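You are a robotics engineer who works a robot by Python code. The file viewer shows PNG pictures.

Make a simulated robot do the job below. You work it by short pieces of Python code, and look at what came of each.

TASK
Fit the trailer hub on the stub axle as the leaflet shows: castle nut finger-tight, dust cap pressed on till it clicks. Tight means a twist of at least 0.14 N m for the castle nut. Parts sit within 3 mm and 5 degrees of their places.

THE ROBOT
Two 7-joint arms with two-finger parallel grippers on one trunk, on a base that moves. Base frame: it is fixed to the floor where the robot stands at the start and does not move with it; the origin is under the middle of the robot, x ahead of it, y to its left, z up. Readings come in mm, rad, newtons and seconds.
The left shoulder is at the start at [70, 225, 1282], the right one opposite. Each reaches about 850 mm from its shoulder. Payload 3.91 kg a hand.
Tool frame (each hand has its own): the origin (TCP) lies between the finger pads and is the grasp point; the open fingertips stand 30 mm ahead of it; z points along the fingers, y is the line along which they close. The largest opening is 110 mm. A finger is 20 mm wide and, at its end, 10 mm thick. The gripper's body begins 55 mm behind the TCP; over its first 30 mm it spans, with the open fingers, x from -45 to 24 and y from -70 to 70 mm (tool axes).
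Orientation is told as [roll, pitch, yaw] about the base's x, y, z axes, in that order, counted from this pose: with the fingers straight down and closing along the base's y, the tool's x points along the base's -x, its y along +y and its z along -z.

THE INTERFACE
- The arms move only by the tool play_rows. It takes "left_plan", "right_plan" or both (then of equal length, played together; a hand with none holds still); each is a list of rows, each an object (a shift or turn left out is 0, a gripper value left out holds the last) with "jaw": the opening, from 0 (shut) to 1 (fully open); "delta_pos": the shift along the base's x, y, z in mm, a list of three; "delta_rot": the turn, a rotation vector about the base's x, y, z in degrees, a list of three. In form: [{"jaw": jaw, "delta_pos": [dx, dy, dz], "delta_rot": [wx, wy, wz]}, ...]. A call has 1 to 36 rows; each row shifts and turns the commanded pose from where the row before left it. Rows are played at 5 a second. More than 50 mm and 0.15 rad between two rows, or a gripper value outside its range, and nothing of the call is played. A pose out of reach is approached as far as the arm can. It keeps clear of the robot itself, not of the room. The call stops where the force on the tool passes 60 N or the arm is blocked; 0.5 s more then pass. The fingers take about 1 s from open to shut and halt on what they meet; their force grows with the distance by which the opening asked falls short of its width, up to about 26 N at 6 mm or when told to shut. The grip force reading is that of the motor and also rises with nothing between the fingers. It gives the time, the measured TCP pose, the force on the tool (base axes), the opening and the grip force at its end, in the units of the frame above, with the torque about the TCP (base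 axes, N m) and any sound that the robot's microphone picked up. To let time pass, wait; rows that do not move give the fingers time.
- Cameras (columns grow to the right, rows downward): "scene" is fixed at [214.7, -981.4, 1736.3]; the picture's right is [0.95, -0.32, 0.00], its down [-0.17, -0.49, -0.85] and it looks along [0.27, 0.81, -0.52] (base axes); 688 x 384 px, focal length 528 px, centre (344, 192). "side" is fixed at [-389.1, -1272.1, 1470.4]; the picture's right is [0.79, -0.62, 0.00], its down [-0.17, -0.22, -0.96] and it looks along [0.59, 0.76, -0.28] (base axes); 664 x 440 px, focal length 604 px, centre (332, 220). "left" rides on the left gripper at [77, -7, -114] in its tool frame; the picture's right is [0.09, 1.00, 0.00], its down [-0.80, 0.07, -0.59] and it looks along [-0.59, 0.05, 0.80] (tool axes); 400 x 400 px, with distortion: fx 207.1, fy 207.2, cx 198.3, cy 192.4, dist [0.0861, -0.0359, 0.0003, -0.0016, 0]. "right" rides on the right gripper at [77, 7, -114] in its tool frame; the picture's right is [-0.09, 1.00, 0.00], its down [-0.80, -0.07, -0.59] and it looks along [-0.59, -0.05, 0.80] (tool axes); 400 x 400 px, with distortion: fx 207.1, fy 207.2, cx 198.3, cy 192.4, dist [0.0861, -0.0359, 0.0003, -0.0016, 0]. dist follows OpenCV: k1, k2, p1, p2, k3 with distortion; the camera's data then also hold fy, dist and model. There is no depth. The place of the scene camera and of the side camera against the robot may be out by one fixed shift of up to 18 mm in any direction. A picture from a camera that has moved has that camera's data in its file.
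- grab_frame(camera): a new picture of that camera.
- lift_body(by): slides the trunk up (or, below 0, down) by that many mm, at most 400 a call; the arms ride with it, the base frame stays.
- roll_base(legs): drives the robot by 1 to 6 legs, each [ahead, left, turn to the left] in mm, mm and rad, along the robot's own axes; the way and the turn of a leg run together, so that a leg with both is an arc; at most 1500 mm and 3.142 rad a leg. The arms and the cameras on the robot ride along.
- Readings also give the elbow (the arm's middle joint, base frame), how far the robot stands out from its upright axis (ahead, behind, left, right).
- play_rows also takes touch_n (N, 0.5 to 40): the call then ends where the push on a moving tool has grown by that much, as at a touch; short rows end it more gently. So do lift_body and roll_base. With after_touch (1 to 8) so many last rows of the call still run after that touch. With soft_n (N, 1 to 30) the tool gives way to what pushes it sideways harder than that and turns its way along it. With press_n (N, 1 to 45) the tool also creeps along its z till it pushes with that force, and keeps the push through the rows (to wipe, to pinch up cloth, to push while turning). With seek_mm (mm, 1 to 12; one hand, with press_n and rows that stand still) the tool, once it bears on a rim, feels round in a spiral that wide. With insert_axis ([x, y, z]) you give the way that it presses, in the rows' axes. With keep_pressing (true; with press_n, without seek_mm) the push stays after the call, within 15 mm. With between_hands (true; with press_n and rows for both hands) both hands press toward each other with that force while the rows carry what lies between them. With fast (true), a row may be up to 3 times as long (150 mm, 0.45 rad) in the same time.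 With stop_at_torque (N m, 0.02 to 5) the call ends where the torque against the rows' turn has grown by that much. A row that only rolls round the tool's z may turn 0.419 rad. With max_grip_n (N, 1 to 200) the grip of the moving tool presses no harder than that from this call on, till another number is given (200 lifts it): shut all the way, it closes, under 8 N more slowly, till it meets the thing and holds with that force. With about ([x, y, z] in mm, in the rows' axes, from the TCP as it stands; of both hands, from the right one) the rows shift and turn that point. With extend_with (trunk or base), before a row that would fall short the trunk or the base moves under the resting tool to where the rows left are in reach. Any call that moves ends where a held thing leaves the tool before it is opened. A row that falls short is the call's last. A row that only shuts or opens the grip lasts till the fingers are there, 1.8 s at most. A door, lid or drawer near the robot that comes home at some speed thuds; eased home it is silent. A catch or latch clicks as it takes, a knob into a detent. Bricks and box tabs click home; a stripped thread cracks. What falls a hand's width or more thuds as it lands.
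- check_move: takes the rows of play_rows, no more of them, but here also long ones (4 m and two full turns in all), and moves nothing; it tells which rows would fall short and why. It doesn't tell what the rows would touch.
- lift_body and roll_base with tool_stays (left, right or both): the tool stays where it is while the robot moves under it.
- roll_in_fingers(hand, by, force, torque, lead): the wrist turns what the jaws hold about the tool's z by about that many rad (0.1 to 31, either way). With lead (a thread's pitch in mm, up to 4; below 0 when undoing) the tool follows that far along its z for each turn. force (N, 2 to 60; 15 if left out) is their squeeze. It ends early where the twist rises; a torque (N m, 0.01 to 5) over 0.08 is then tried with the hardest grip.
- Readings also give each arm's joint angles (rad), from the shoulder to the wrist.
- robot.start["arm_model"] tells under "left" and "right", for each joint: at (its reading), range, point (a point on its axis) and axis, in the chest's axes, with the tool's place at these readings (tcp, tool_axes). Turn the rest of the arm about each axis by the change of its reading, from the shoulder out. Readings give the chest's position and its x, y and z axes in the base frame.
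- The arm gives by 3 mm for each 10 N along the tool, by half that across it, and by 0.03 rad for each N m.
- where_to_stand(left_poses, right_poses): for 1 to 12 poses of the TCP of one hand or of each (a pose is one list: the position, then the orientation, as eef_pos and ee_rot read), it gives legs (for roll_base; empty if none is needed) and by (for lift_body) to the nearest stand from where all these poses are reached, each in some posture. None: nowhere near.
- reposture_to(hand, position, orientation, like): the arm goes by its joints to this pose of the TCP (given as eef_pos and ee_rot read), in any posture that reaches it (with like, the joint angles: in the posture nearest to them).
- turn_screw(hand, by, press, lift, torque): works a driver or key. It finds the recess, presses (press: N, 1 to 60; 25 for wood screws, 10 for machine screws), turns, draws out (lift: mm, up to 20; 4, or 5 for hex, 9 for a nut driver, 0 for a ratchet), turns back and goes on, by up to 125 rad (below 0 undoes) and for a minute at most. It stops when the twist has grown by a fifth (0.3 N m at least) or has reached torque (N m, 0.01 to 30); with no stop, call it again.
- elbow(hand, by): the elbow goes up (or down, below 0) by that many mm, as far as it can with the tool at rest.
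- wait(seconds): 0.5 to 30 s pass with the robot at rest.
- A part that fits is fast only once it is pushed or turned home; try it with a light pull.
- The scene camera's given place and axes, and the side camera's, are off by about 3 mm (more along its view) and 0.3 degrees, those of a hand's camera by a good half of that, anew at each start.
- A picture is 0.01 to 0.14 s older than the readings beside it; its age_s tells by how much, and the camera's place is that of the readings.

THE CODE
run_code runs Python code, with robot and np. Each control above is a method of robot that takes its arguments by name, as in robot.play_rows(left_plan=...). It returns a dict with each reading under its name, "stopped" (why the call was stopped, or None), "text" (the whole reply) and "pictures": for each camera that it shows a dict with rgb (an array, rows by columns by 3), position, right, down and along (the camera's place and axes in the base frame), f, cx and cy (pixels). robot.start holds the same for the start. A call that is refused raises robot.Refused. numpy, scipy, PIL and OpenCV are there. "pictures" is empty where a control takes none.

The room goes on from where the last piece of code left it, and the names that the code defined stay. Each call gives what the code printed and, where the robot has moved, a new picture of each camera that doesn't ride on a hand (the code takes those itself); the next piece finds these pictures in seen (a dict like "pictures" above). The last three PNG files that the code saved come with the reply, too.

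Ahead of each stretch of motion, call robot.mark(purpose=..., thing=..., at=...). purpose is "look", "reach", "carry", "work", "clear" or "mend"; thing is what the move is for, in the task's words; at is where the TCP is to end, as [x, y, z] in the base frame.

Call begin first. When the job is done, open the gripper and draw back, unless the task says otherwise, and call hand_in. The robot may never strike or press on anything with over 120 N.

Request:
begin()

```text
The code runs in /workdir/runs/start0.
time: 0.0
left_eef_pos: [400.7, 267.3, 1230.3]
left_ee_rot: [0.002, 0.001, -0.002]
left_force: [0.1, -0.1, 0.6]
left_torque: [-0.02, 0.0, 0.03]
left_opening: 109.9
left_grip_force: 0.0
left_joint angles: [-0.208, 2.416, 0.579, 2.04, -1.318, 0.826, 2.499]
left_elbow: [134.6, 415.5, 1506.2]
right_eef_pos: [361.1, -104.5, 1234.0]
right_ee_rot: [0.0, 0.001, 0.002]
right_force: [-1.1, 0.3, 0.1]
right_torque: [0.01, 0.0, 0.01]
right_opening: 110.0
right_grip_force: 0.1
right_joint angles: [2.484, 0.583, -1.808, 2.079, -1.461, 0.792, 3.018]
right_elbow: [231.2, -371.0, 1484.2]
trunk travel left (down, up): [-777.0, 163.0]
robot x, y, heading: [0.3, 2.6, 0.003]
stands out: [453.0, 265.0, 496.0, 442.0]
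chest position: [3.9, -0.2, 1280.8]
chest axes: [[1.0, 0.0, -0.0031], [0.0, 1.0, -0.0006], [0.0031, 0.0006, 1.0]]
at 0 s; pictures: scene, side
```

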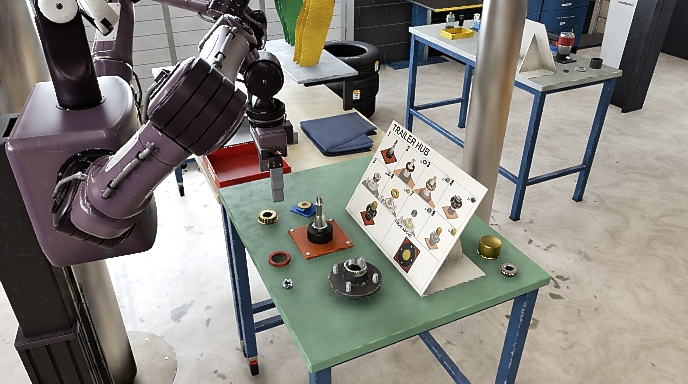

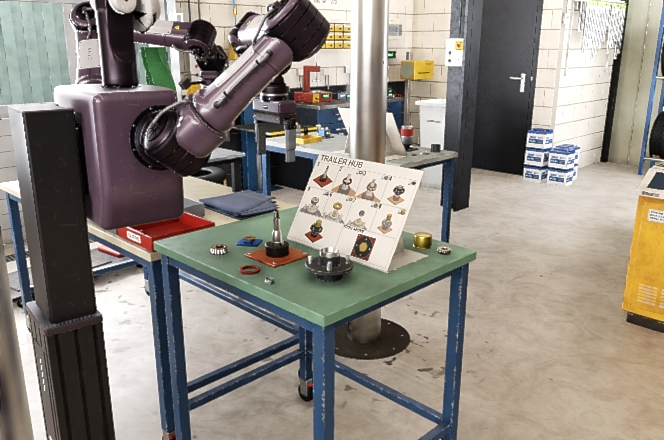

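```python
from PIL import Image
import cv2, json
print(robot.start.keys())
print(robot.start['arm_model'])
P={}
for c in ['scene','side','left','right']:
    r=robot.grab_frame(camera=c)
    p=r['pictures'][c]; P[c]=p
    print(c,{k:v for k,v in p.items() if k!='rgb'})
def save(name,rgb,box=None,s=1):
    im=Image.fromarray(np.asarray(rgb).astype(np.uint8))
    if box: im=im.crop(box)
    im=im.resize((int(im.width*s),int(im.height*s)),Image.LANCZOS)
    im.save(name)
save('a.png',P['scene']['rgb'],(240,110,540,320),4)
save('l.png',P['left']['rgb'],None,2)
save('r.png',P['right']['rgb'],None,2)
```

```text
dict_keys(['stopped', 'text', 'time', 'left_eef_pos', 'left_ee_rot', 'left_force', 'left_torque', 'left_opening', 'left_grip_force', 'left_joint angles', 'left_elbow', 'right_eef_pos', 'right_ee_rot', 'right_force', 'right_torque', 'right_opening', 'right_grip_force', 'right_joint angles', 'right_elbow', 'trunk travel left (down, up)', 'robot x, y, heading', 'stands out', 'chest position', 'chest axes', 'pictures', 'arm_model'])
{'left': {'at': [-0.20752, 2.41623, 0.57927, 2.04064, -1.31755, 0.82484, 2.49984], 'range': [[-1.15192, 2.96706], [-0.40143, 2.56563], [-2.56563, 2.56563], [0.03491, 2.51327], [-1.46608, 1.46608], [-2.00713, 2.00713], [-3.00197, 3.00197]], 'point': [[66.0, 154.3, 0.5], [66.0, 224.3, 0.5], [79.6, 283.9, 66.5], [129.4, 415.0, 224.2], [347.6, 233.4, 191.5], [392.0, 266.4, 140.8], [392.3, 266.4, 85.8]], 'axis': [[0.0, -1.0, -0.0006], [0.9792, 0.0001, -0.2029], [-0.1519, -0.663, -0.7331], [0.4233, 0.6266, -0.6543], [-0.5398, -0.4056, -0.7376], [-0.5984, 0.8012, -0.0027], [-0.0055, -0.0007, 1.0]], 'slides': [False, False, False, False, False, False, False], 'tcp': [393.0, 266.5, -49.2], 'tool_axes': [[-1.0, 0.0002, -0.0055], [0.0002, 1.0, 0.0007], [0.0055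, 0.0007, -1.0]]}, 'right': {'at': [2.48325, 0.58381, -1.80799, 2.07939, -1.46049, 0.7922, 3.01733], 'range': [[-1.15192, 2.96706], [-0.40143, 2.56563], [-2.56563, 2.56563], [0.03491, 2.51327], [-1.46608, 1.46608], [-2.00713, 2.00713], [-3.00197, 3.00197]], 'point': [[66.0, -155.7, 0.3], [66.0, -225.7, 0.3], [111.7, -275.4, 59.8], [228.7, -375.0, 204.3], [299.7, -98.3, 197.1], [352.9, -104.8, 144.6], [353.2, -104.8, 89.6]], 'axis': [[0.0, -1.0, -0.0006], [0.7929, 0.0004, -0.6093], [0.5084, -0.5516, 0.6613], [-0.6919, 0.1956, 0.695], [0.6937, -0.0868, 0.715], [0.1228, 0.9924, 0.0014], [0.0046, 0.0008, -1.0]], 'slides': [False, False, False, False, False, False, False], 'tcp': [353.8, -104.7, -45.4], 'tool_axes': [[-1.0, -0.0011, -0.0046], [-0.0011, 1.0, 0.0008], [0.0046, 0.0008, -1.0]]}}
scene {'position': array([ 214.7, -981.4, 1736.3]), 'right': array([ 0.9477, -0.3193,  0.    ]), 'down': array([-0.1663, -0.4936, -0.8536]), 'along': array([ 0.2725,  0.809 , -0.5208]), 'f': 527.5, 'cx': 344.0, 'cy': 192.0, 'age_s': 0.109}
side {'position': array([ -389.1, -1272.1,  1470.4]), 'right': array([ 0.7877, -0.616 ,  0.    ]), 'down': array([-0.1714, -0.2192, -0.9605]), 'along': array([ 0.5917,  0.7566, -0.2783]), 'f': 604.4, 'cx': 332.0, 'cy': 220.0, 'age_s': 0.087}
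left {'position': array([ 323.6,  261. , 1342.8]), 'right': array([-8.780e-02,  9.961e-01,  2.000e-04]), 'down': array([0.8022, 0.0706, 0.5929]), 'along': array([ 0.5905,  0.0522, -0.8053]), 'f': 207.1, 'cx': 198.3, 'cy': 192.4, 'fy': 207.2, 'dist': array([ 0.0861, -0.0359,  0.0003, -0.0016,  0.    ]), 'model': 'radial', 'age_s': 0.035}
right {'position': array([ 283.8,  -96.1, 1348.6]), 'right': array([ 8.770e-02,  9.961e-01, -8.000e-04]), 'down': array([ 0.8024, -0.0702,  0.5926]), 'along': array([ 0.5903, -0.0525, -0.8055]), 'f': 207.1, 'cx': 198.3, 'cy': 192.4, 'fy': 207.2, 'dist': array([ 0.0861, -0.0359,  0.0003, -0.0016,  0.    ]), 'model': 'radial', 'age_s': 0.048}
at 0 s; pictures: a.png, l.png, r.png
```

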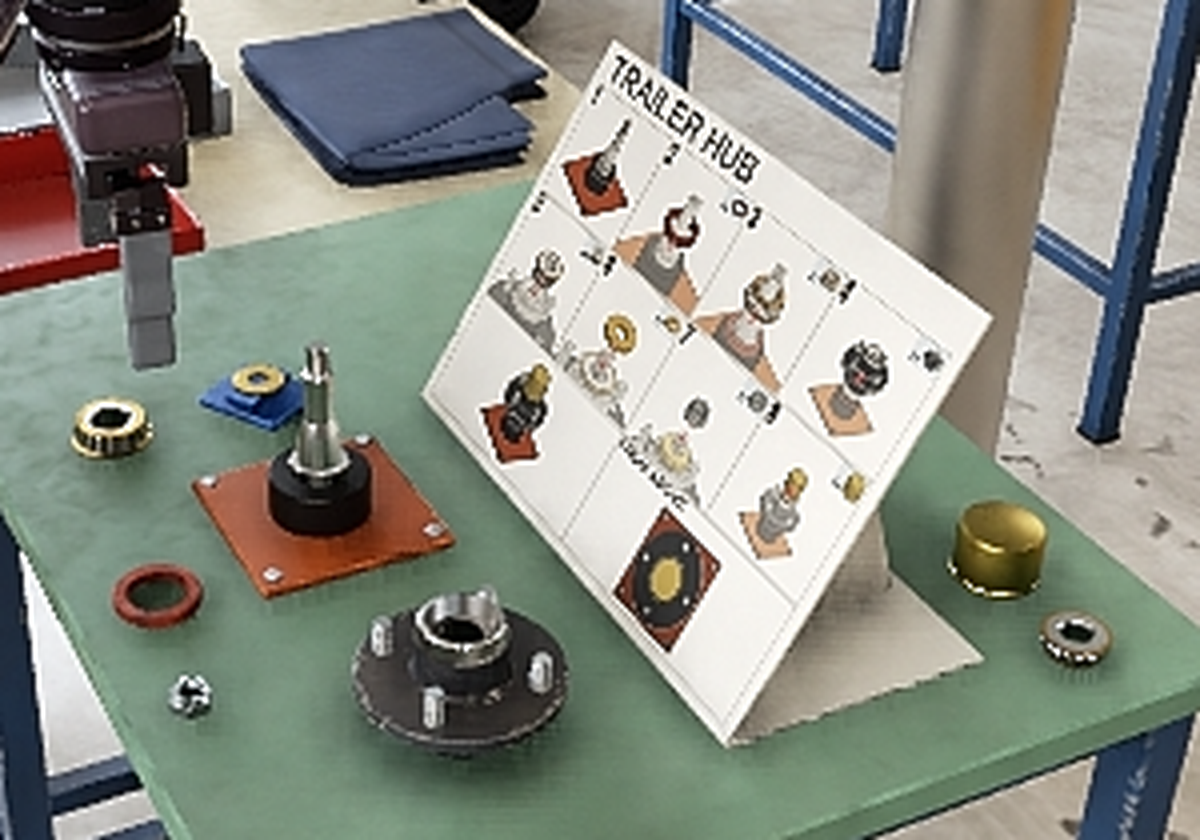

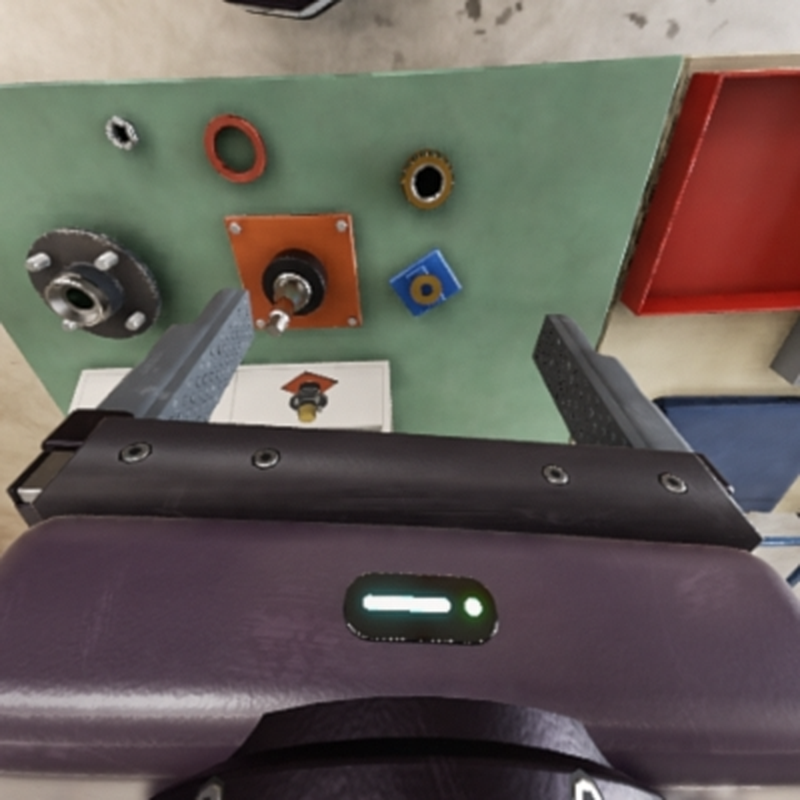

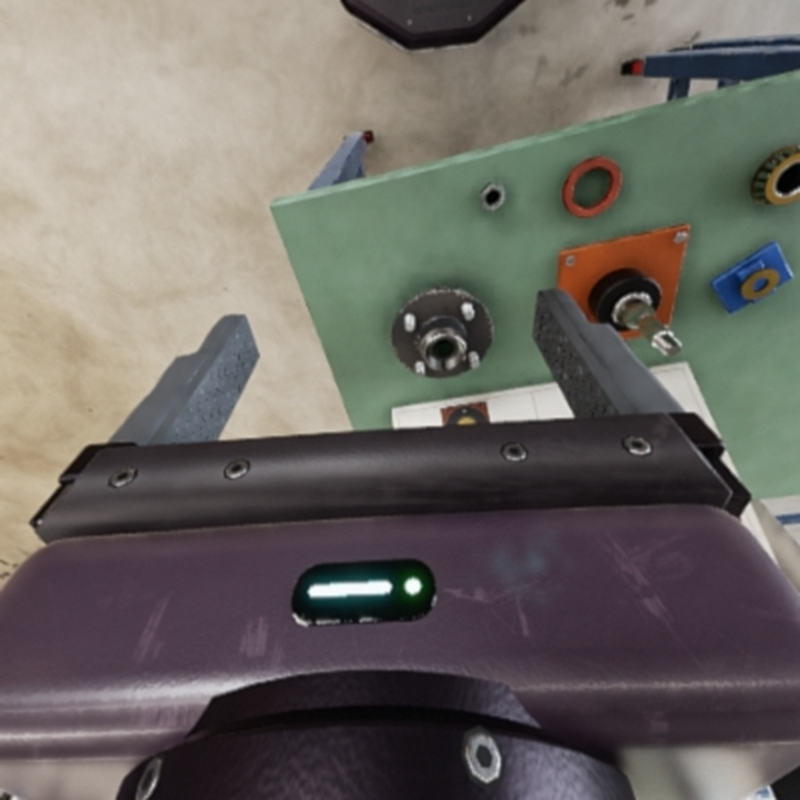

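```python
def grab(c,n=1):
    acc=None
    for i in range(n):
        p=robot.grab_frame(camera=c)['pictures'][c]
        a=np.asarray(p['rgb']).astype(float)
        acc=a if acc is None else acc+a
    p=dict(p); p['rgb']=np.clip(acc/n+0.5,0,255).astype(np.uint8)
    return p
for c in ['scene','side','left','right']: P[c]=grab(c,6)
P0=dict(P)
def ray(p,u,v):
    if 'dist' in p:
        K=np.array([[p['f'],0,p['cx']],[0,p['fy'],p['cy']],[0,0,1]])
        x,y=cv2.undistortPoints(np.array([[[u,v]]],float),K,np.array(p['dist']))[0,0]
    else:
        x=(u-p['cx'])/p['f']; y=(v-p['cy'])/p['f']
    d=np.array(p['right'])*x+np.array(p['down'])*y+np.array(p['along'])
    return np.array(p['position'],float), d/np.linalg.norm(d)
def proj(p,X):
    X=np.atleast_2d(np.array(X,float))-p['position']
    x=X@p['right']/(X@p['along']); y=X@p['down']/(X@p['along'])
    if 'dist' in p:
        k1,k2,p1,p2,k3=p['dist']; r2=x*x+y*y; f=1+k1*r2+k2*r2**2+k3*r2**3
        x,y=x*f+2*p1*x*y+p2*(r2+2*x*x), y*f+p1*(r2+2*y*y)+2*p2*x*y
    return np.stack([p['f']*x+p['cx'],p.get('fy',p['f'])*y+p['cy']],-1)
def onz(p,u,v,z):
    o,d=ray(p,u,v); return o+d*(z-o[2])/d[2]
def tri(*obs):
    A=np.zeros((3,3));b=np.zeros(3);rs=[]
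    for p,u,v in obs:
        o,d=ray(p,u,v);M=np.eye(3)-np.outer(d,d);A+=M;b+=M@o;rs.append((M,o))
    X=np.linalg.solve(A,b)
    return X,[round(float(np.linalg.norm(M@(X-o))),1) for M,o in rs]
np.set_printoptions(precision=2,suppress=True)
def rect(rgb,q,W,H):
    M=cv2.getPerspectiveTransform(np.float32(q),np.float32([[0,0],[W,0],[W,H],[0,H]]))
    return cv2.warpPerspective(rgb,M,(W,H),flags=cv2.INTER_LANCZOS4)
q=[(240+615/4-.5,110+40/4-.5),(240+992/4-.5,110+318/4-.5),(240+728/4-.5,110+745/4-.5),(240+422/4-.5,110+396/4-.5)]
save('a.png',rect(P['scene']['rgb'],q,1200,900))
save('b.png',P['side']['rgb'],(190,140,480,300),4)
q2=[(319,154),(423,170),(386,272),(287,238)]
save('c.png',rect(P['side']['rgb'],q2,1200,900))
print(robot.grab_frame(camera='side')['text'])
```

```text
taken
at 0 s; pictures: a.png, b.png, c.png
```

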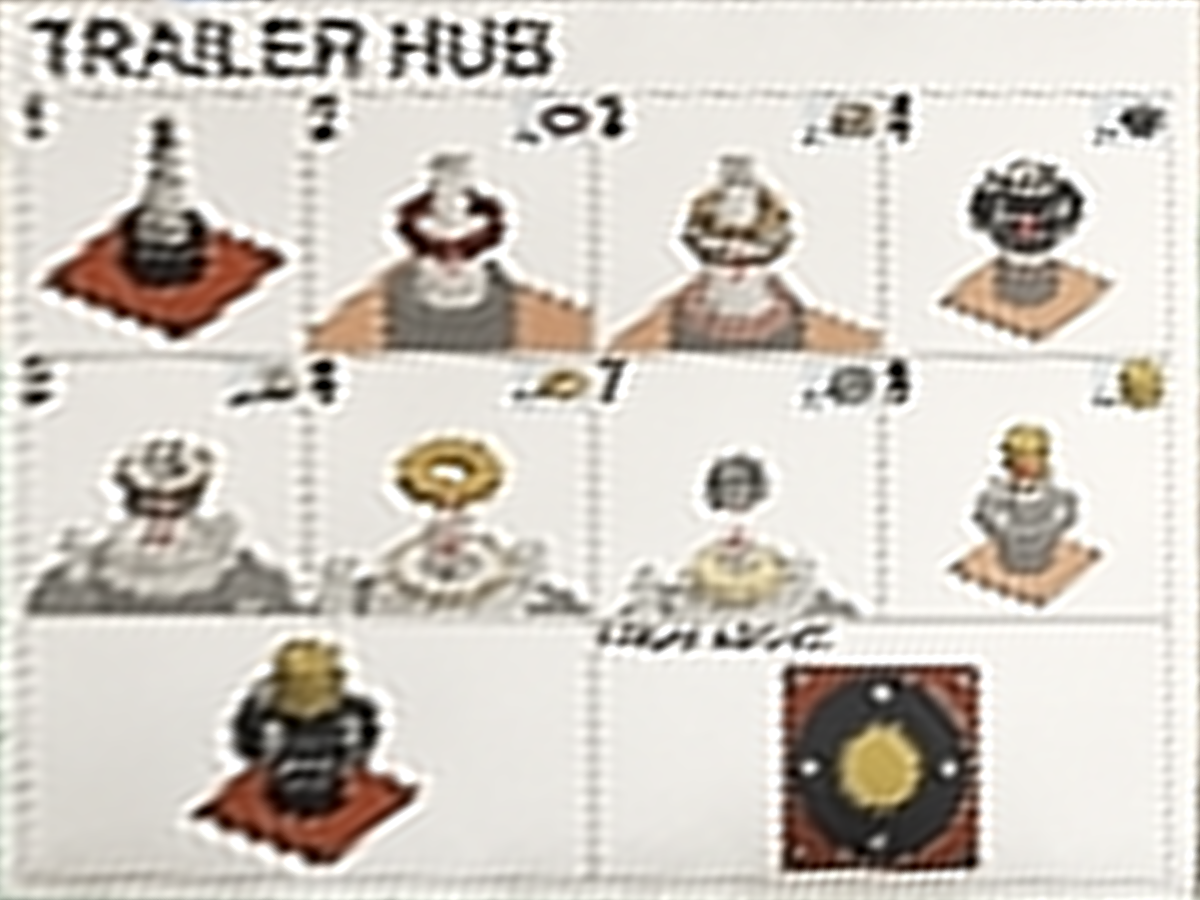

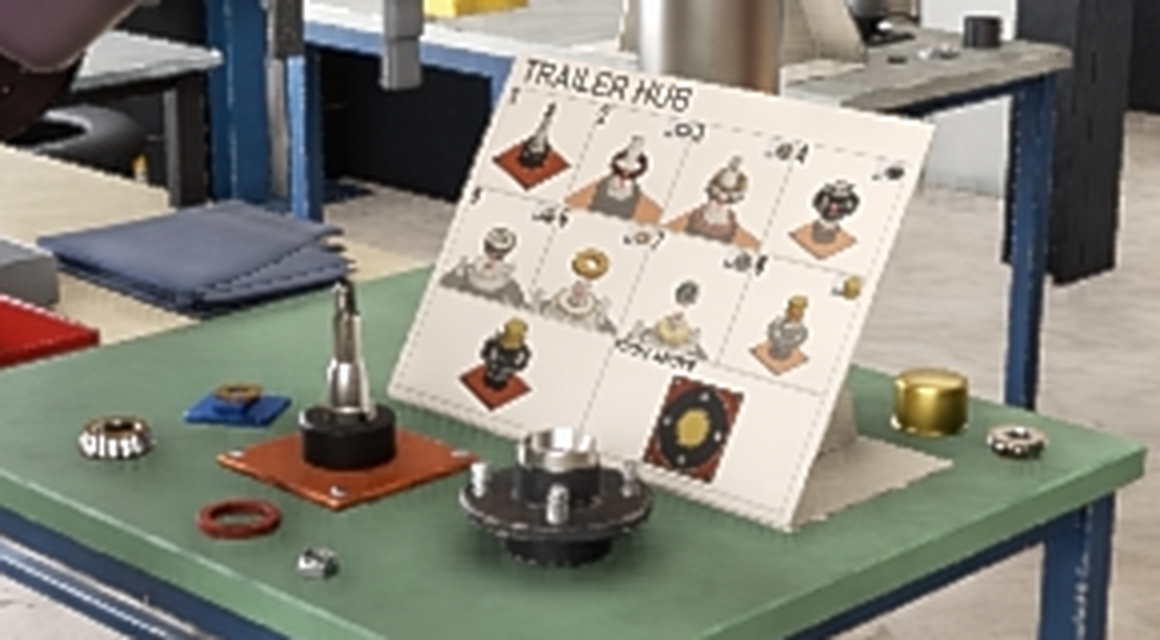

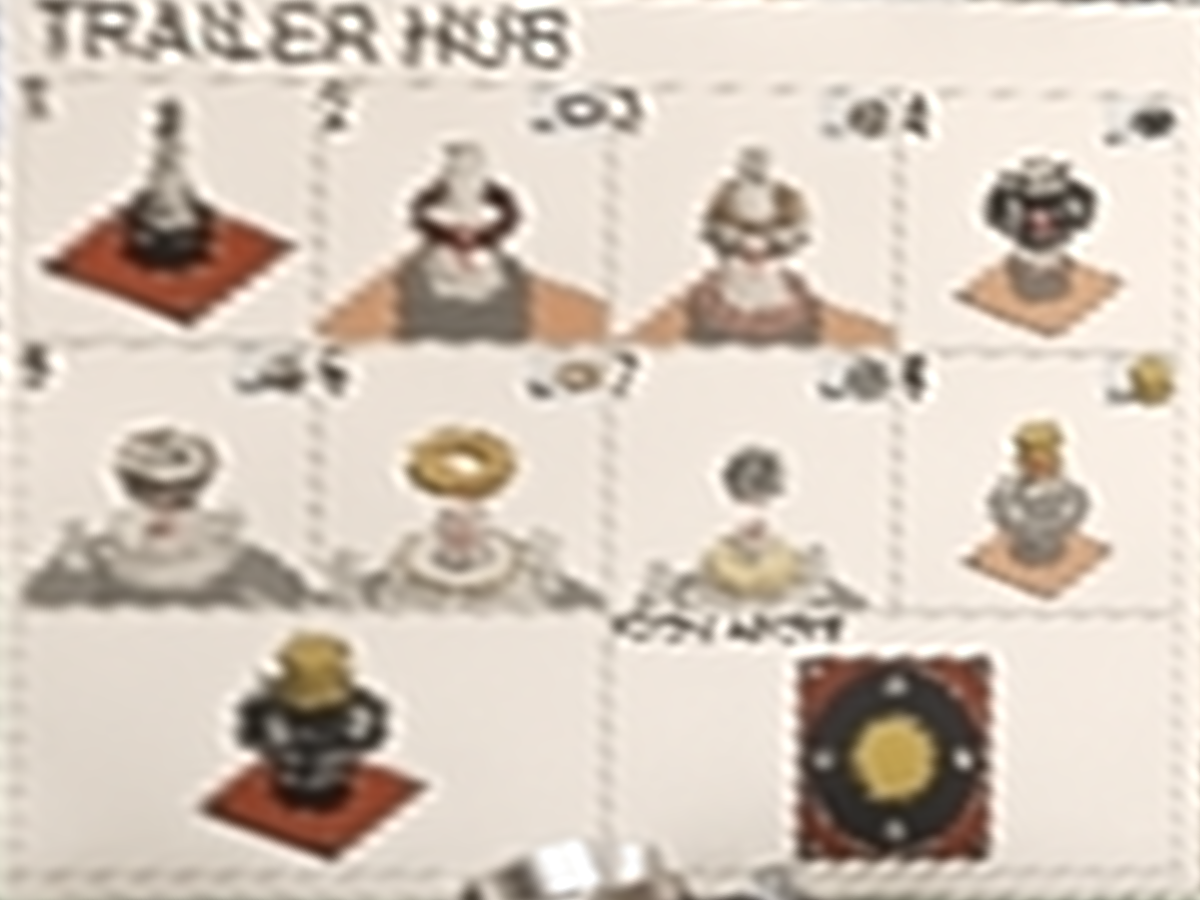

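```python
from PIL import ImageDraw
def zoom(name,p,box,s,step=10,pts=None,curves=None):
    rgb=p['rgb'] if isinstance(p,dict) else p
    im=Image.fromarray(np.asarray(rgb).astype(np.uint8)).crop(box)
    im=im.resize((int(im.width*s),int(im.height*s)),Image.BICUBIC)
    d=ImageDraw.Draw(im)
    f=lambda u,v:((u-box[0]+.5)*s,(v-box[1]+.5)*s)
    if step:
        for u in range((box[0]//step+1)*step,box[2],step):
            x,_=f(u,0); d.line([(x,0),(x,8)],fill=(255,255,0)); d.text((x-8,9),str(u),fill=(255,255,0))
        for v in range((box[1]//step+1)*step,box[3],step):
            _,y=f(0,v); d.line([(0,y),(8,y)],fill=(255,255,0)); d.text((10,y-5),str(v),fill=(255,255,0))
    if pts is not None:
        for u,v in pts:
            x,y=f(u,v); d.line([(x-4,y),(x+4,y)],fill=(0,255,255)); d.line([(x,y-4),(x,y+4)],fill=(0,255,255))
    if curves is not None:
        for c in curves:
            for u,v in c:
                x,y=f(u,v); d.ellipse([x-.8,y-.8,x+.8,y+.8],fill=(255,0,255))
    if name: im.save(name)
    return im
zoom('a.png',P['scene'],(250,185,390,305),8)
zoom('b.png',P['left'],(100,50,240,180),8)
zoom('c.png',P['right'],(260,65,400,190),8)
```

```text
at 0 s; pictures: a.png, b.png, c.png
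```

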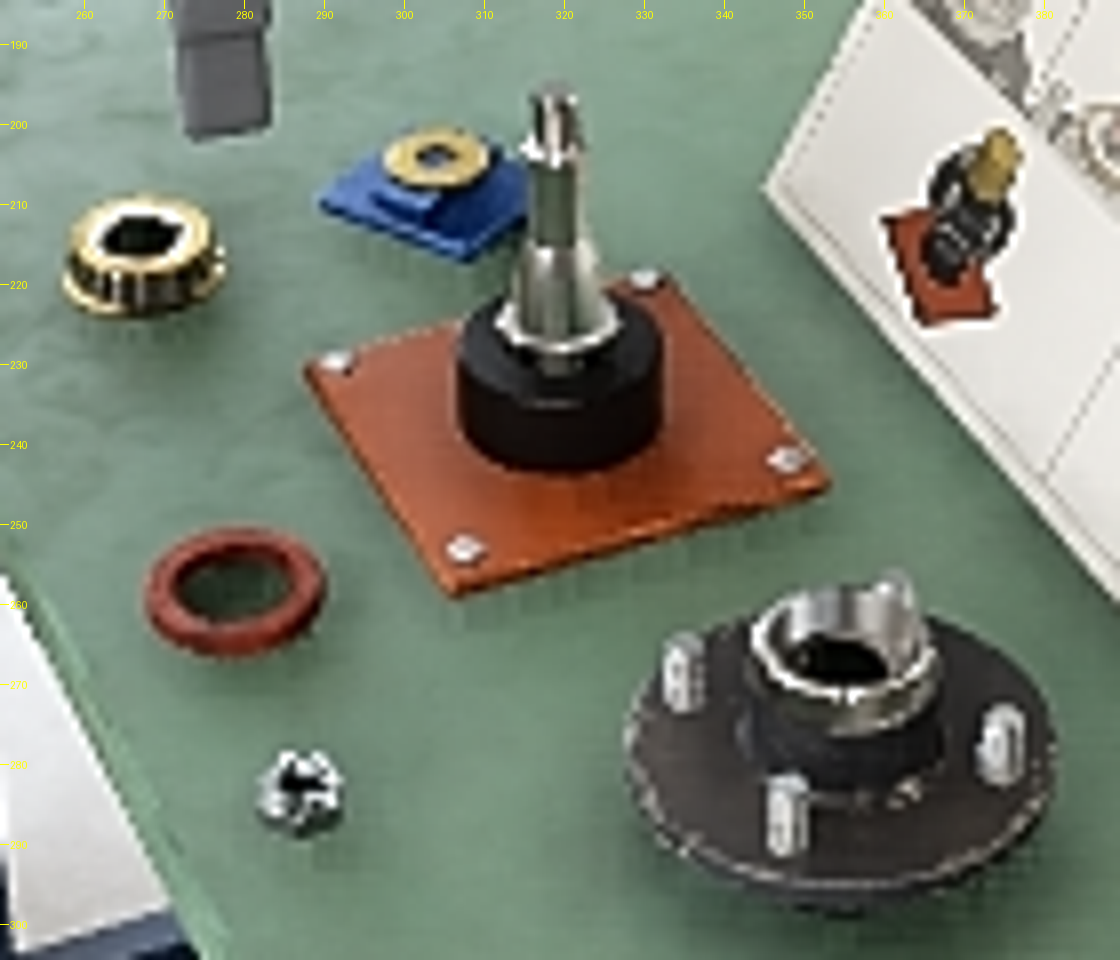

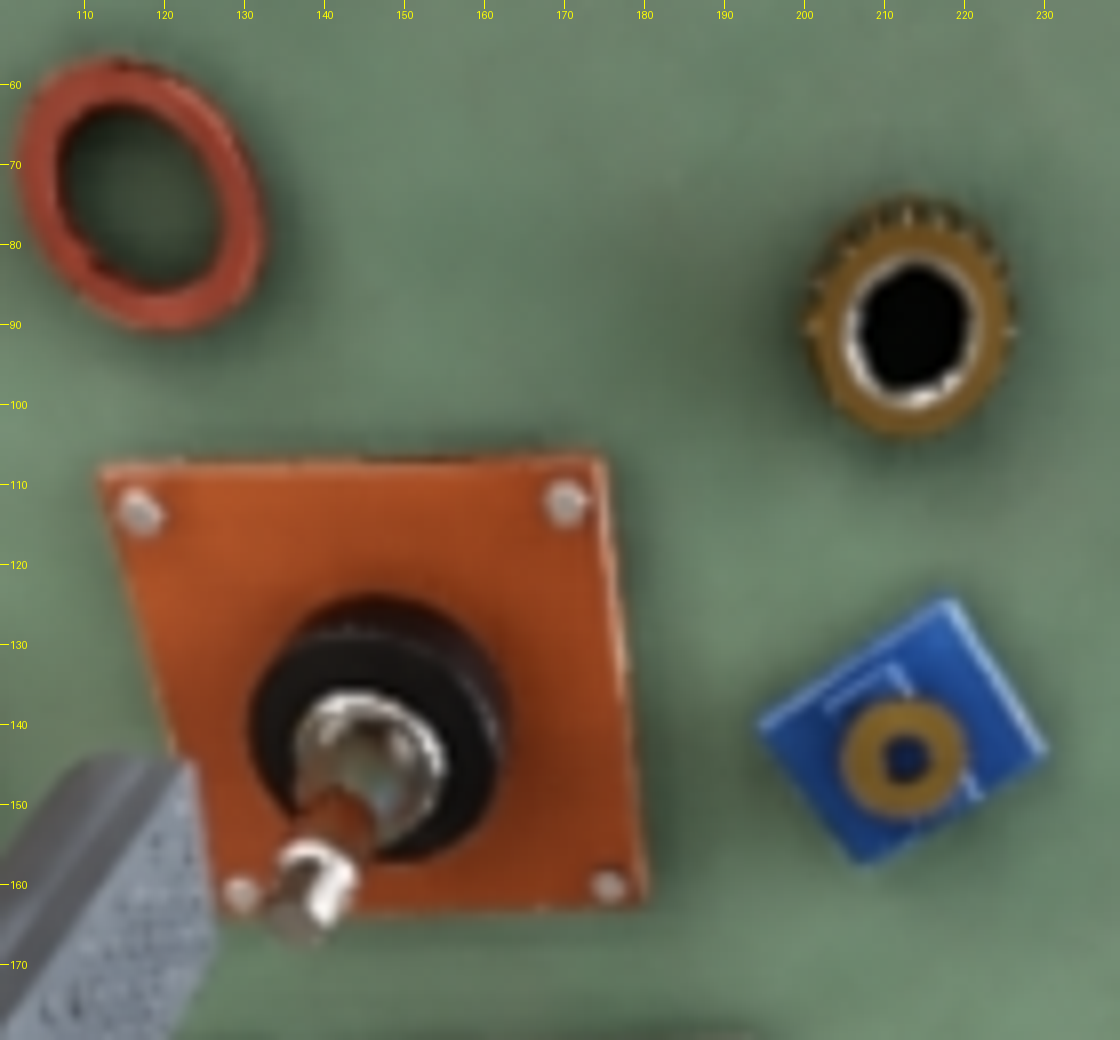

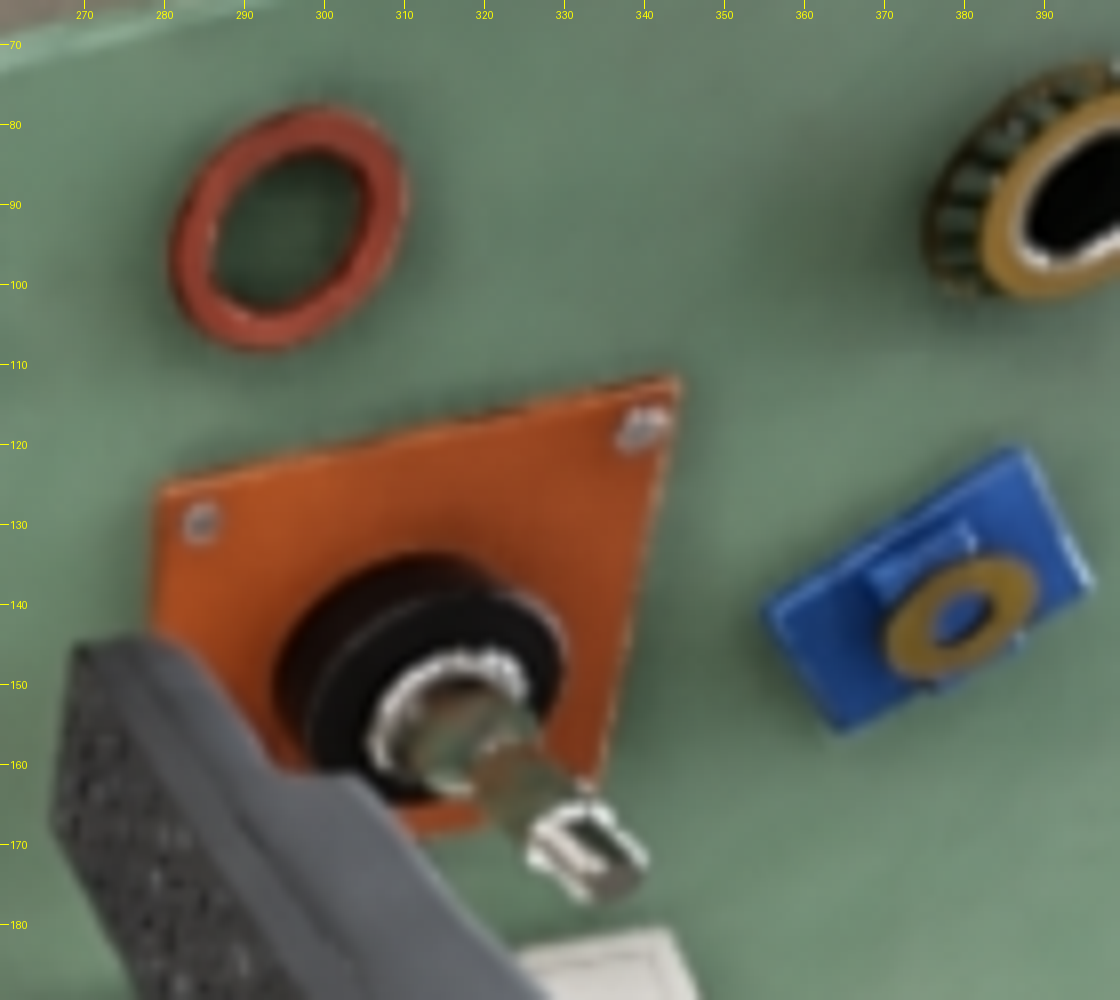

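```python
L,R,S,D=P['left'],P['right'],P['scene'],P['side']
def px(box,s,x,y): return (x/s-.5+box[0], y/s-.5+box[1])
bs=(250,185);bl=(100,50);br=(260,65)
F={'bolt_nr':(px(bs,8,463,547),px(bl,8,140,513),px(br,8,201,524)),
'bolt_nl':(px(bs,8,335,360),px(bl,8,565,503),px(br,8,644,429)),
'seal':(px(bs,8,235,585),px(bl,8,139,196),px(br,8,291,230)),
'washer':(px(bs,8,437,156),px(bl,8,903,759),px(br,8,961,617)),
'tip':(px(bs,8,553,100),px(bl,8,297,917),px(br,8,612,877)),
'cor_nr':(px(bs,8,455,592),px(bl,8,98,466),px(br,8,161,487)),
'cor_nl':(px(bs,8,303,365),px(bl,8,602,458),px(br,8,681,377)),
}
for k,(s,l,r) in F.items():
    X,e=tri((L,*l),(R,*r)); print(k,X,e,'scene resid',np.array(s)-proj(S,X)[0], 'side',proj(D,X)[0])
zoom('a.png',D,(200,200,365,295),7)
zoom('b.png',R,(130,80,270,200),8)
zoom('c.png',L,(0,40,140,180),8)
```

```text
bolt_nr [478.19  92.43 857.23] [0.3, 0.3] scene resid [-1.48 -5.71] side [276.57 269.72]
bolt_nl [463.14 210.12 858.08] [0.2, 0.2] scene resid [-1.25 -5.08] side [250.65 259.42]
seal [401.12 103.56 854.58] [0.1, 0.1] scene resid [-0.6  -5.11] side [251.06 275.59]
washer [526.09 313.33 865.87] [0.3, 0.3] scene resid [-0.52 -5.34] side [251.05 244.14]
tip [530.09 159.02 983.2 ] [0.2, 0.2] scene resid [-0.81 -5.35] side [277.97 218.87]
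cor_nr [468.22  81.11 851.62] [0.1, 0.1] scene resid [-0.04 -5.09] side [275.84 273.5 ]
cor_nl [451.96 219.71 851.51] [0.1, 0.1] scene resid [-0.72 -5.19] side [245.82 261.43]
at 0 s; pictures: a.png, b.png, c.png
```

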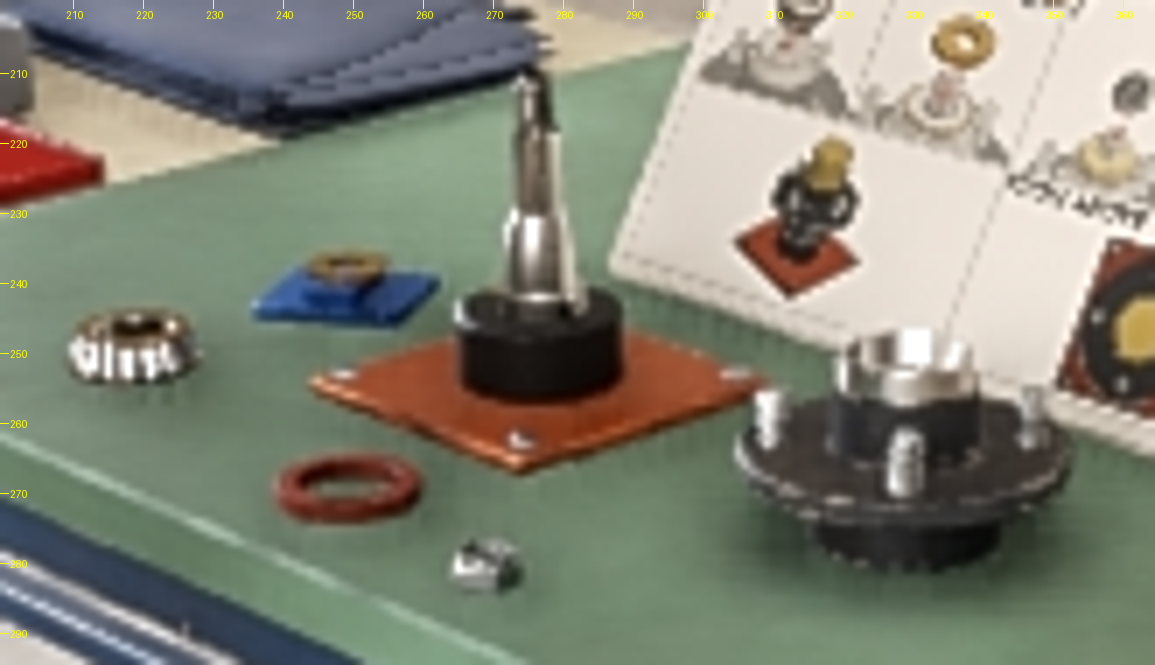

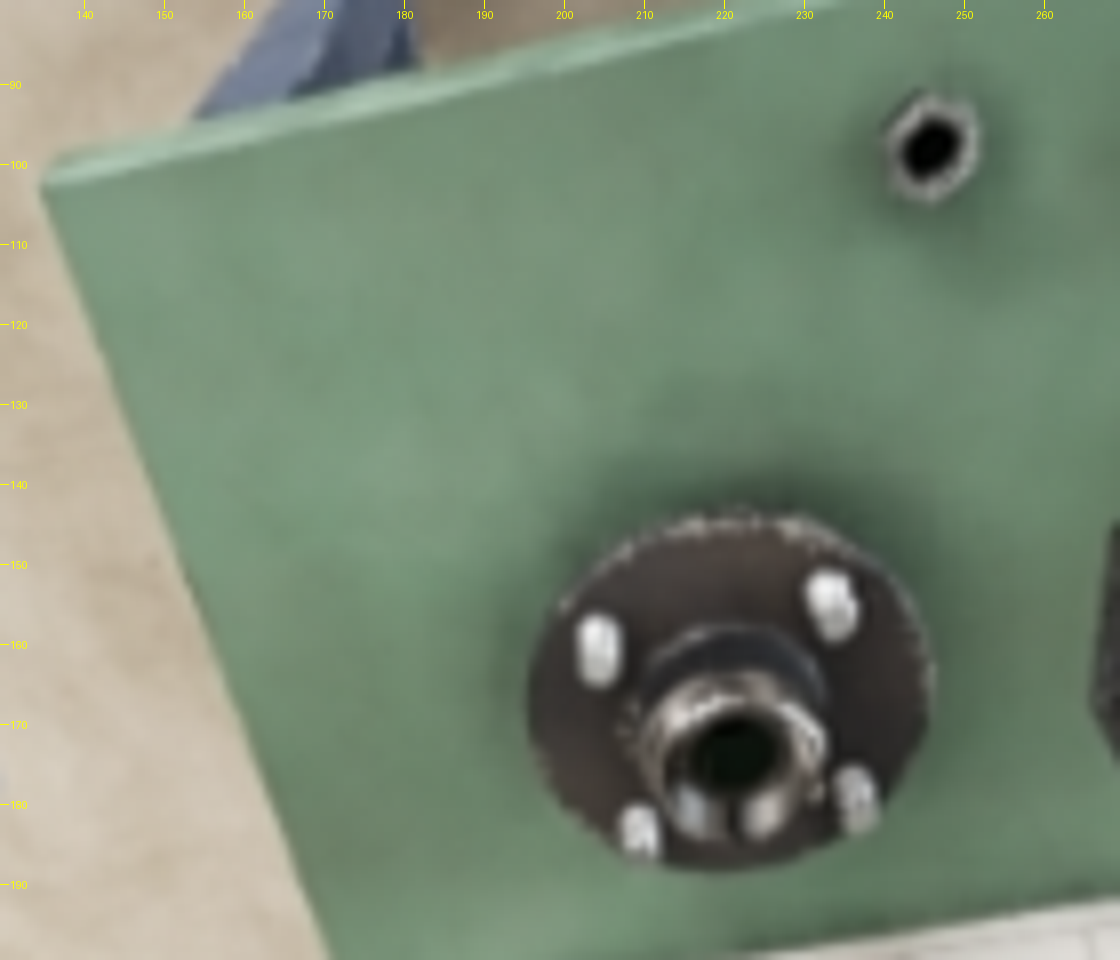

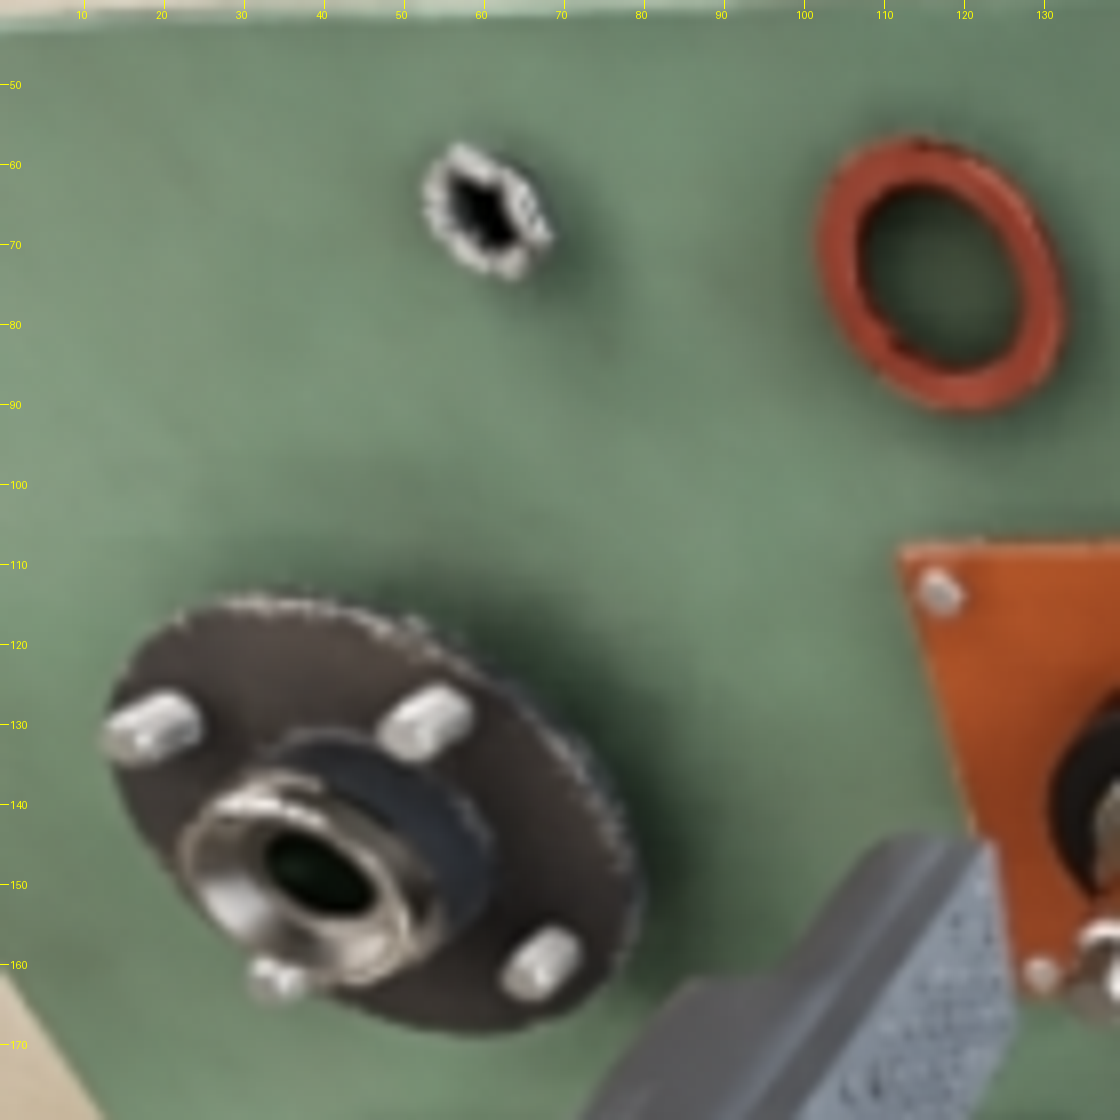

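```python
from scipy.optimize import least_squares
from scipy.spatial.transform import Rotation as Rot
bd=(200,200)
Dp={'bolt_nr':px(bd,7,522,438),'bolt_nl':px(bd,7,342,374),'seal':px(bd,7,349,480),'washer':px(bd,7,349,265),'tip':px(bd,7,533,74),'cor_nr':px(bd,7,520,466),'cor_nl':px(bd,7,308,380)}
X3={k:tri((L,*l),(R,*r))[0] for k,(s,l,r) in F.items()}
# extra: nut, hub top, studs
E={'nut':(px(bs,8,301,780),px((0,40),8,483,213),px((130,80),8,932,149),px(bd,7,487,552)),
'hubtop':(px(bs,8,843,642),px((0,40),8,298,890),px((130,80),8,733,770),px(bd,7,908,353)),
'stud1':(px(bs,8,682,645),px((0,40),8,408,735),px((130,80),8,836,618),px(bd,7,768,397)),
'stud2':(px(bs,8,787,788),px((0,40),8,130,737),px((130,80),8,600,667),px(bd,7,905,437)),
}
Sp={k:v[0] for k,v in F.items()}
for k,(s,l,r,d) in E.items():
    X3[k],e=tri((L,*l),(R,*r)); Sp[k]=s; Dp[k]=d; print(k,X3[k],e)
def adj(p,x):
    q=dict(p); Rm=Rot.from_rotvec(np.radians(x[3:6])).as_matrix()
    q['position']=p['position']+x[:3]
    for a in ['right','down','along']: q[a]=Rm@p[a]
    return q
def res(x):
    s=adj(S,np.r_[x[:3]+x[3:6],x[6:9]]); d=adj(D,np.r_[x[:3]+x[9:12],x[12:15]])
    r=[(proj(s,X3[k])[0]-Sp[k])/.4 for k in X3]+[(proj(d,X3[k])[0]-Dp[k])/.4 for k in X3]
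    return np.r_[np.concatenate(r),x[:3]/15,x[3:6]/5,x[9:12]/5,x[6:9]/.3,x[12:15]/.3]
o=least_squares(res,np.zeros(15));x=o.x;print(x,o.fun*.4)
cS=np.r_[x[:3]+x[3:6],x[6:9]];cD=np.r_[x[:3]+x[9:12],x[12:15]]
S2=adj(S,cS);D2=adj(D,cD)
zoom('a.png',S,(410,190,560,310),8)
zoom('b.png',D,(370,200,490,290),9)
for i in range(4): print('leaflet',tri((S2,*q[i]),(D2,*q2[i])))
```

```text
nut [399.13  -2.26 857.51] [0.1, 0.1]
hubtop [553.99 -64.49 918.97] [0.4, 0.4]
stud1 [513.56 -32.16 904.33] [0.6, 0.6]
stud2 [ 522.55 -102.41  904.02] [0.4, 0.4]
[  3.65  -5.36 -11.72  -0.46   0.1    0.8   -0.09   0.16   0.04   0.86
  -0.69  -2.1   -0.09   0.35  -0.04] [ 0.65  0.29  0.48 -0.09 -0.27 -0.3  -0.18  0.38 -0.1  -0.15 -0.8  -0.35
 -0.05  0.05 -0.01  0.14  0.22  0.31  0.14 -0.01 -0.1  -0.24  0.31  0.05
  0.15 -0.8  -0.54 -0.08 -0.37 -0.24 -0.02  1.28 -0.14 -0.21  0.19  0.38
 -0.43 -0.    0.06  0.39  0.88 -0.75 -0.09  0.03  0.1  -0.14 -0.31 -0.04
  0.01  0.06  0.07 -0.06 -0.17 -0.12  0.21  0.05 -0.11  0.47 -0.05]
leaflet (array([ 807.8 ,  318.23, 1098.73]), [1.2, 1.2])
leaflet (array([ 847.78, -121.11, 1108.05]), [2.3, 2.3])
leaflet (array([ 698.91, -135.97,  842.31]), [1.5, 1.5])
leaflet (array([644.15, 276.23, 848.64]), [0.8, 0.8])
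at 0 s; pictures: a.png, b.png
```

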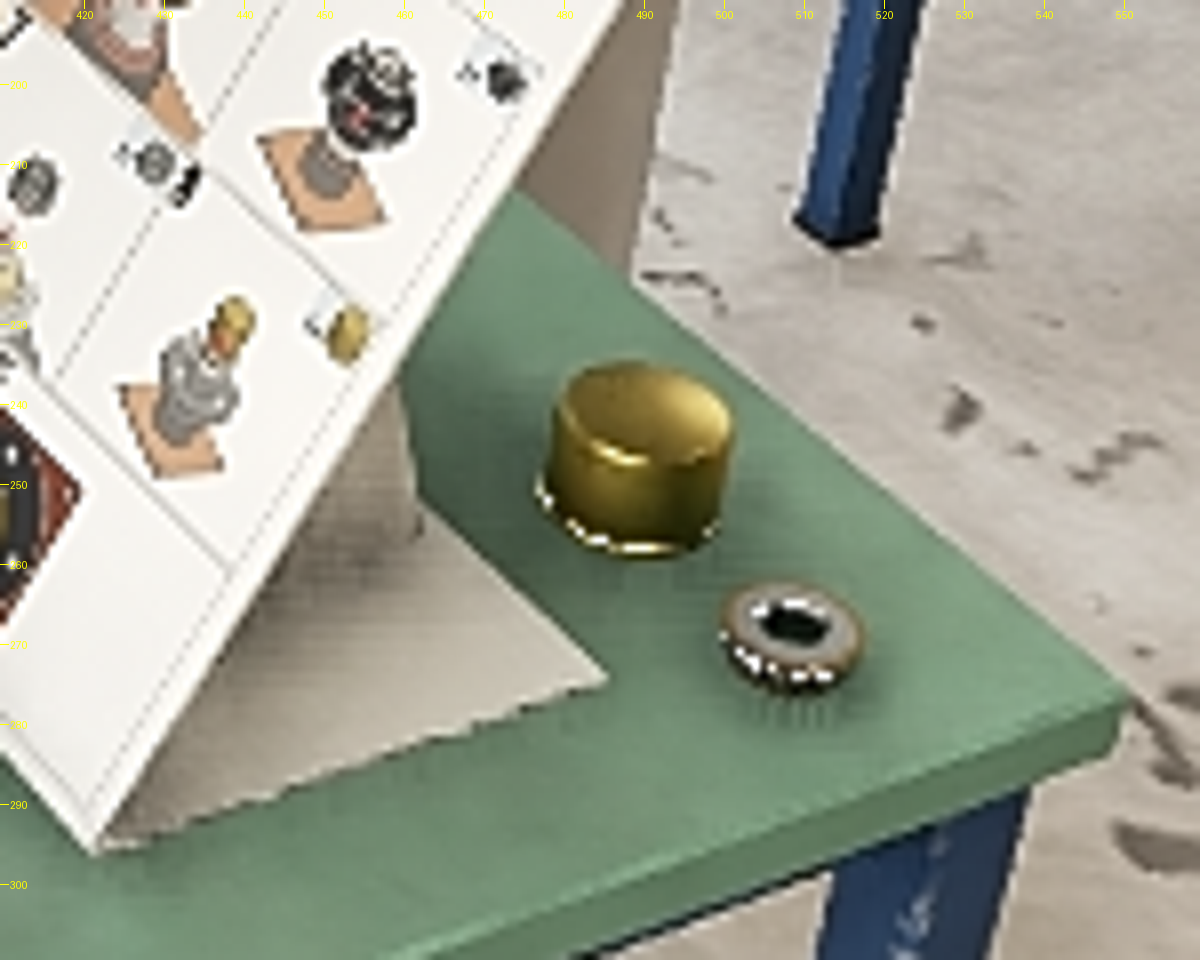

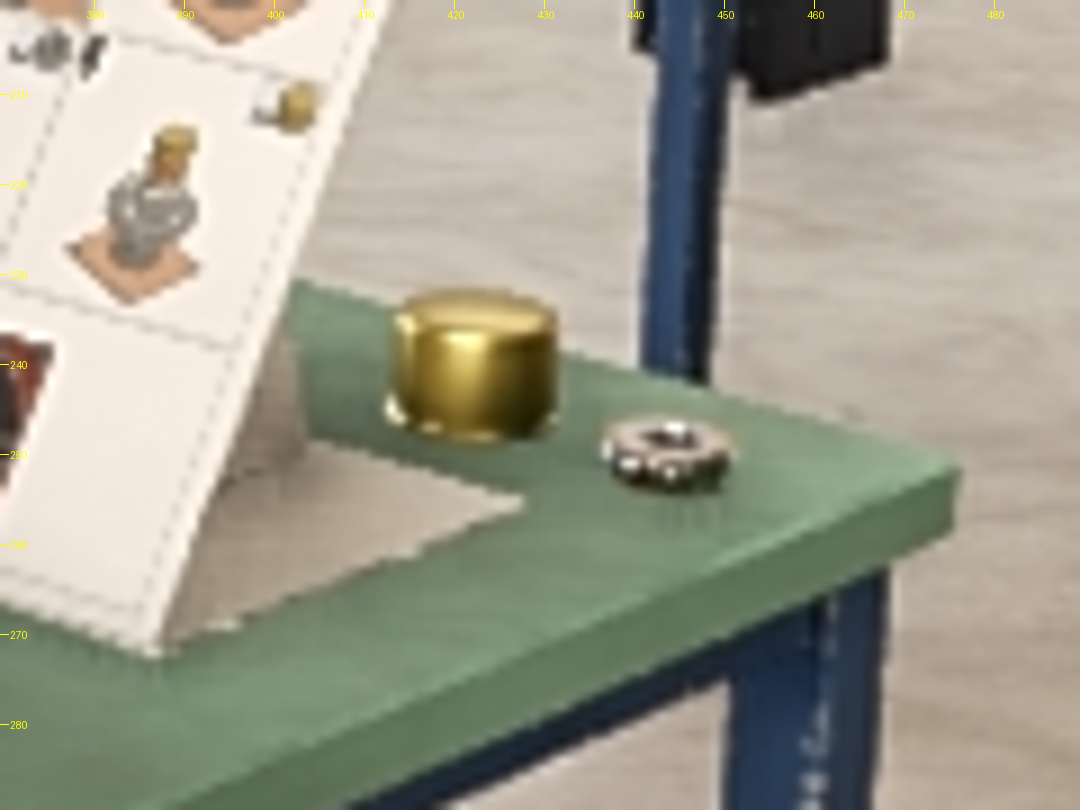

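```python
b1=(410,190);b2=(370,200)
for k,s,d in [('captop',(646,412),(478,309)),('obear',(793,624),(669,439)),('tcorner',(1128,700),(960,470)),('standcorner',(607,680),(524,500)),('leafcorner',(95,853),(158,656))]:
    print(k,tri((S2,*px(b1,8,*s)),(D2,*px(b2,9,*d))), onz(S2,*px(b1,8,*s),845))
print('table corner near right',onz(R,*px((130,80),8,42,185),845), onz(S2,311,362,845))
print('near left',onz(L,342,28,845),onz(S2,219,190,845))
print('far left',onz(D2,153,241,845))
# top-down maps
def topview(p,z,x0,x1,y0,y1,s):
    xs=np.arange(x1,x0,-1/s); ys=np.arange(y1,y0,-1/s)
    Xg,Yg=np.meshgrid(xs,ys,indexing='ij')
    uv=proj(p,np.stack([Xg.ravel(),Yg.ravel(),np.full(Xg.size,z)],-1)).reshape(*Xg.shape,2).astype(np.float32)
    return cv2.remap(np.asarray(p['rgb']),uv[...,0],uv[...,1],cv2.INTER_CUBIC)
save('a.png',topview(S2,845,250,1200,-400,700,1))
for poses in [dict(right_poses=[[1000,-170,875,0,0,0]]),dict(right_poses=[[1000,-170,875,0,0,0],[530,160,1020,0,0,0],[530,160,900,0,0,0]]),dict(right_poses=[[1000,-170,875,0,0,0],[530,160,1020,0,0,0],[400,0,875,0,0,0]])]:
    print(robot.where_to_stand(**poses)['text'])
```

```text
captop (array([943.56, -39.29, 880.21]), [1.7, 1.7]) [974.17  -1.93 845.  ]
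obear (array([ 949.23, -123.49,  854.19]), [1.8, 1.8]) [ 957.42 -116.42  845.  ]
tcorner (array([1044.88, -170.94,  835.03]), [2.3, 2.3]) [1036.24 -182.42  845.  ]
standcorner (array([ 884.91, -118.95,  845.31]), [2.4, 2.4]) [ 885.78 -121.27  845.  ]
leafcorner (array([ 698.06, -139.34,  843.08]), [0.1, 0.1]) [ 697.05 -141.29  845.  ]
table corner near right [ 390.33 -249.35  845.  ] [ 391.16 -248.3   845.  ]
near left [293.65 522.89 845.  ] [296.76 515.58 845.  ]
far left [296.79 527.52 845.  ]
legs: [[300.0, 150.0, 0.0], [0.0, 0.0, 0.524]]
by: -200.0
legs: [[300.0, -525.0, 0.0], [0.0, 0.0, 1.571]]
by: -100.0
legs: [[300.0, -525.0, 0.0], [0.0, 0.0, 1.571]]
by: -100.0
at 0 s; pictures: scene, side, a.png
```

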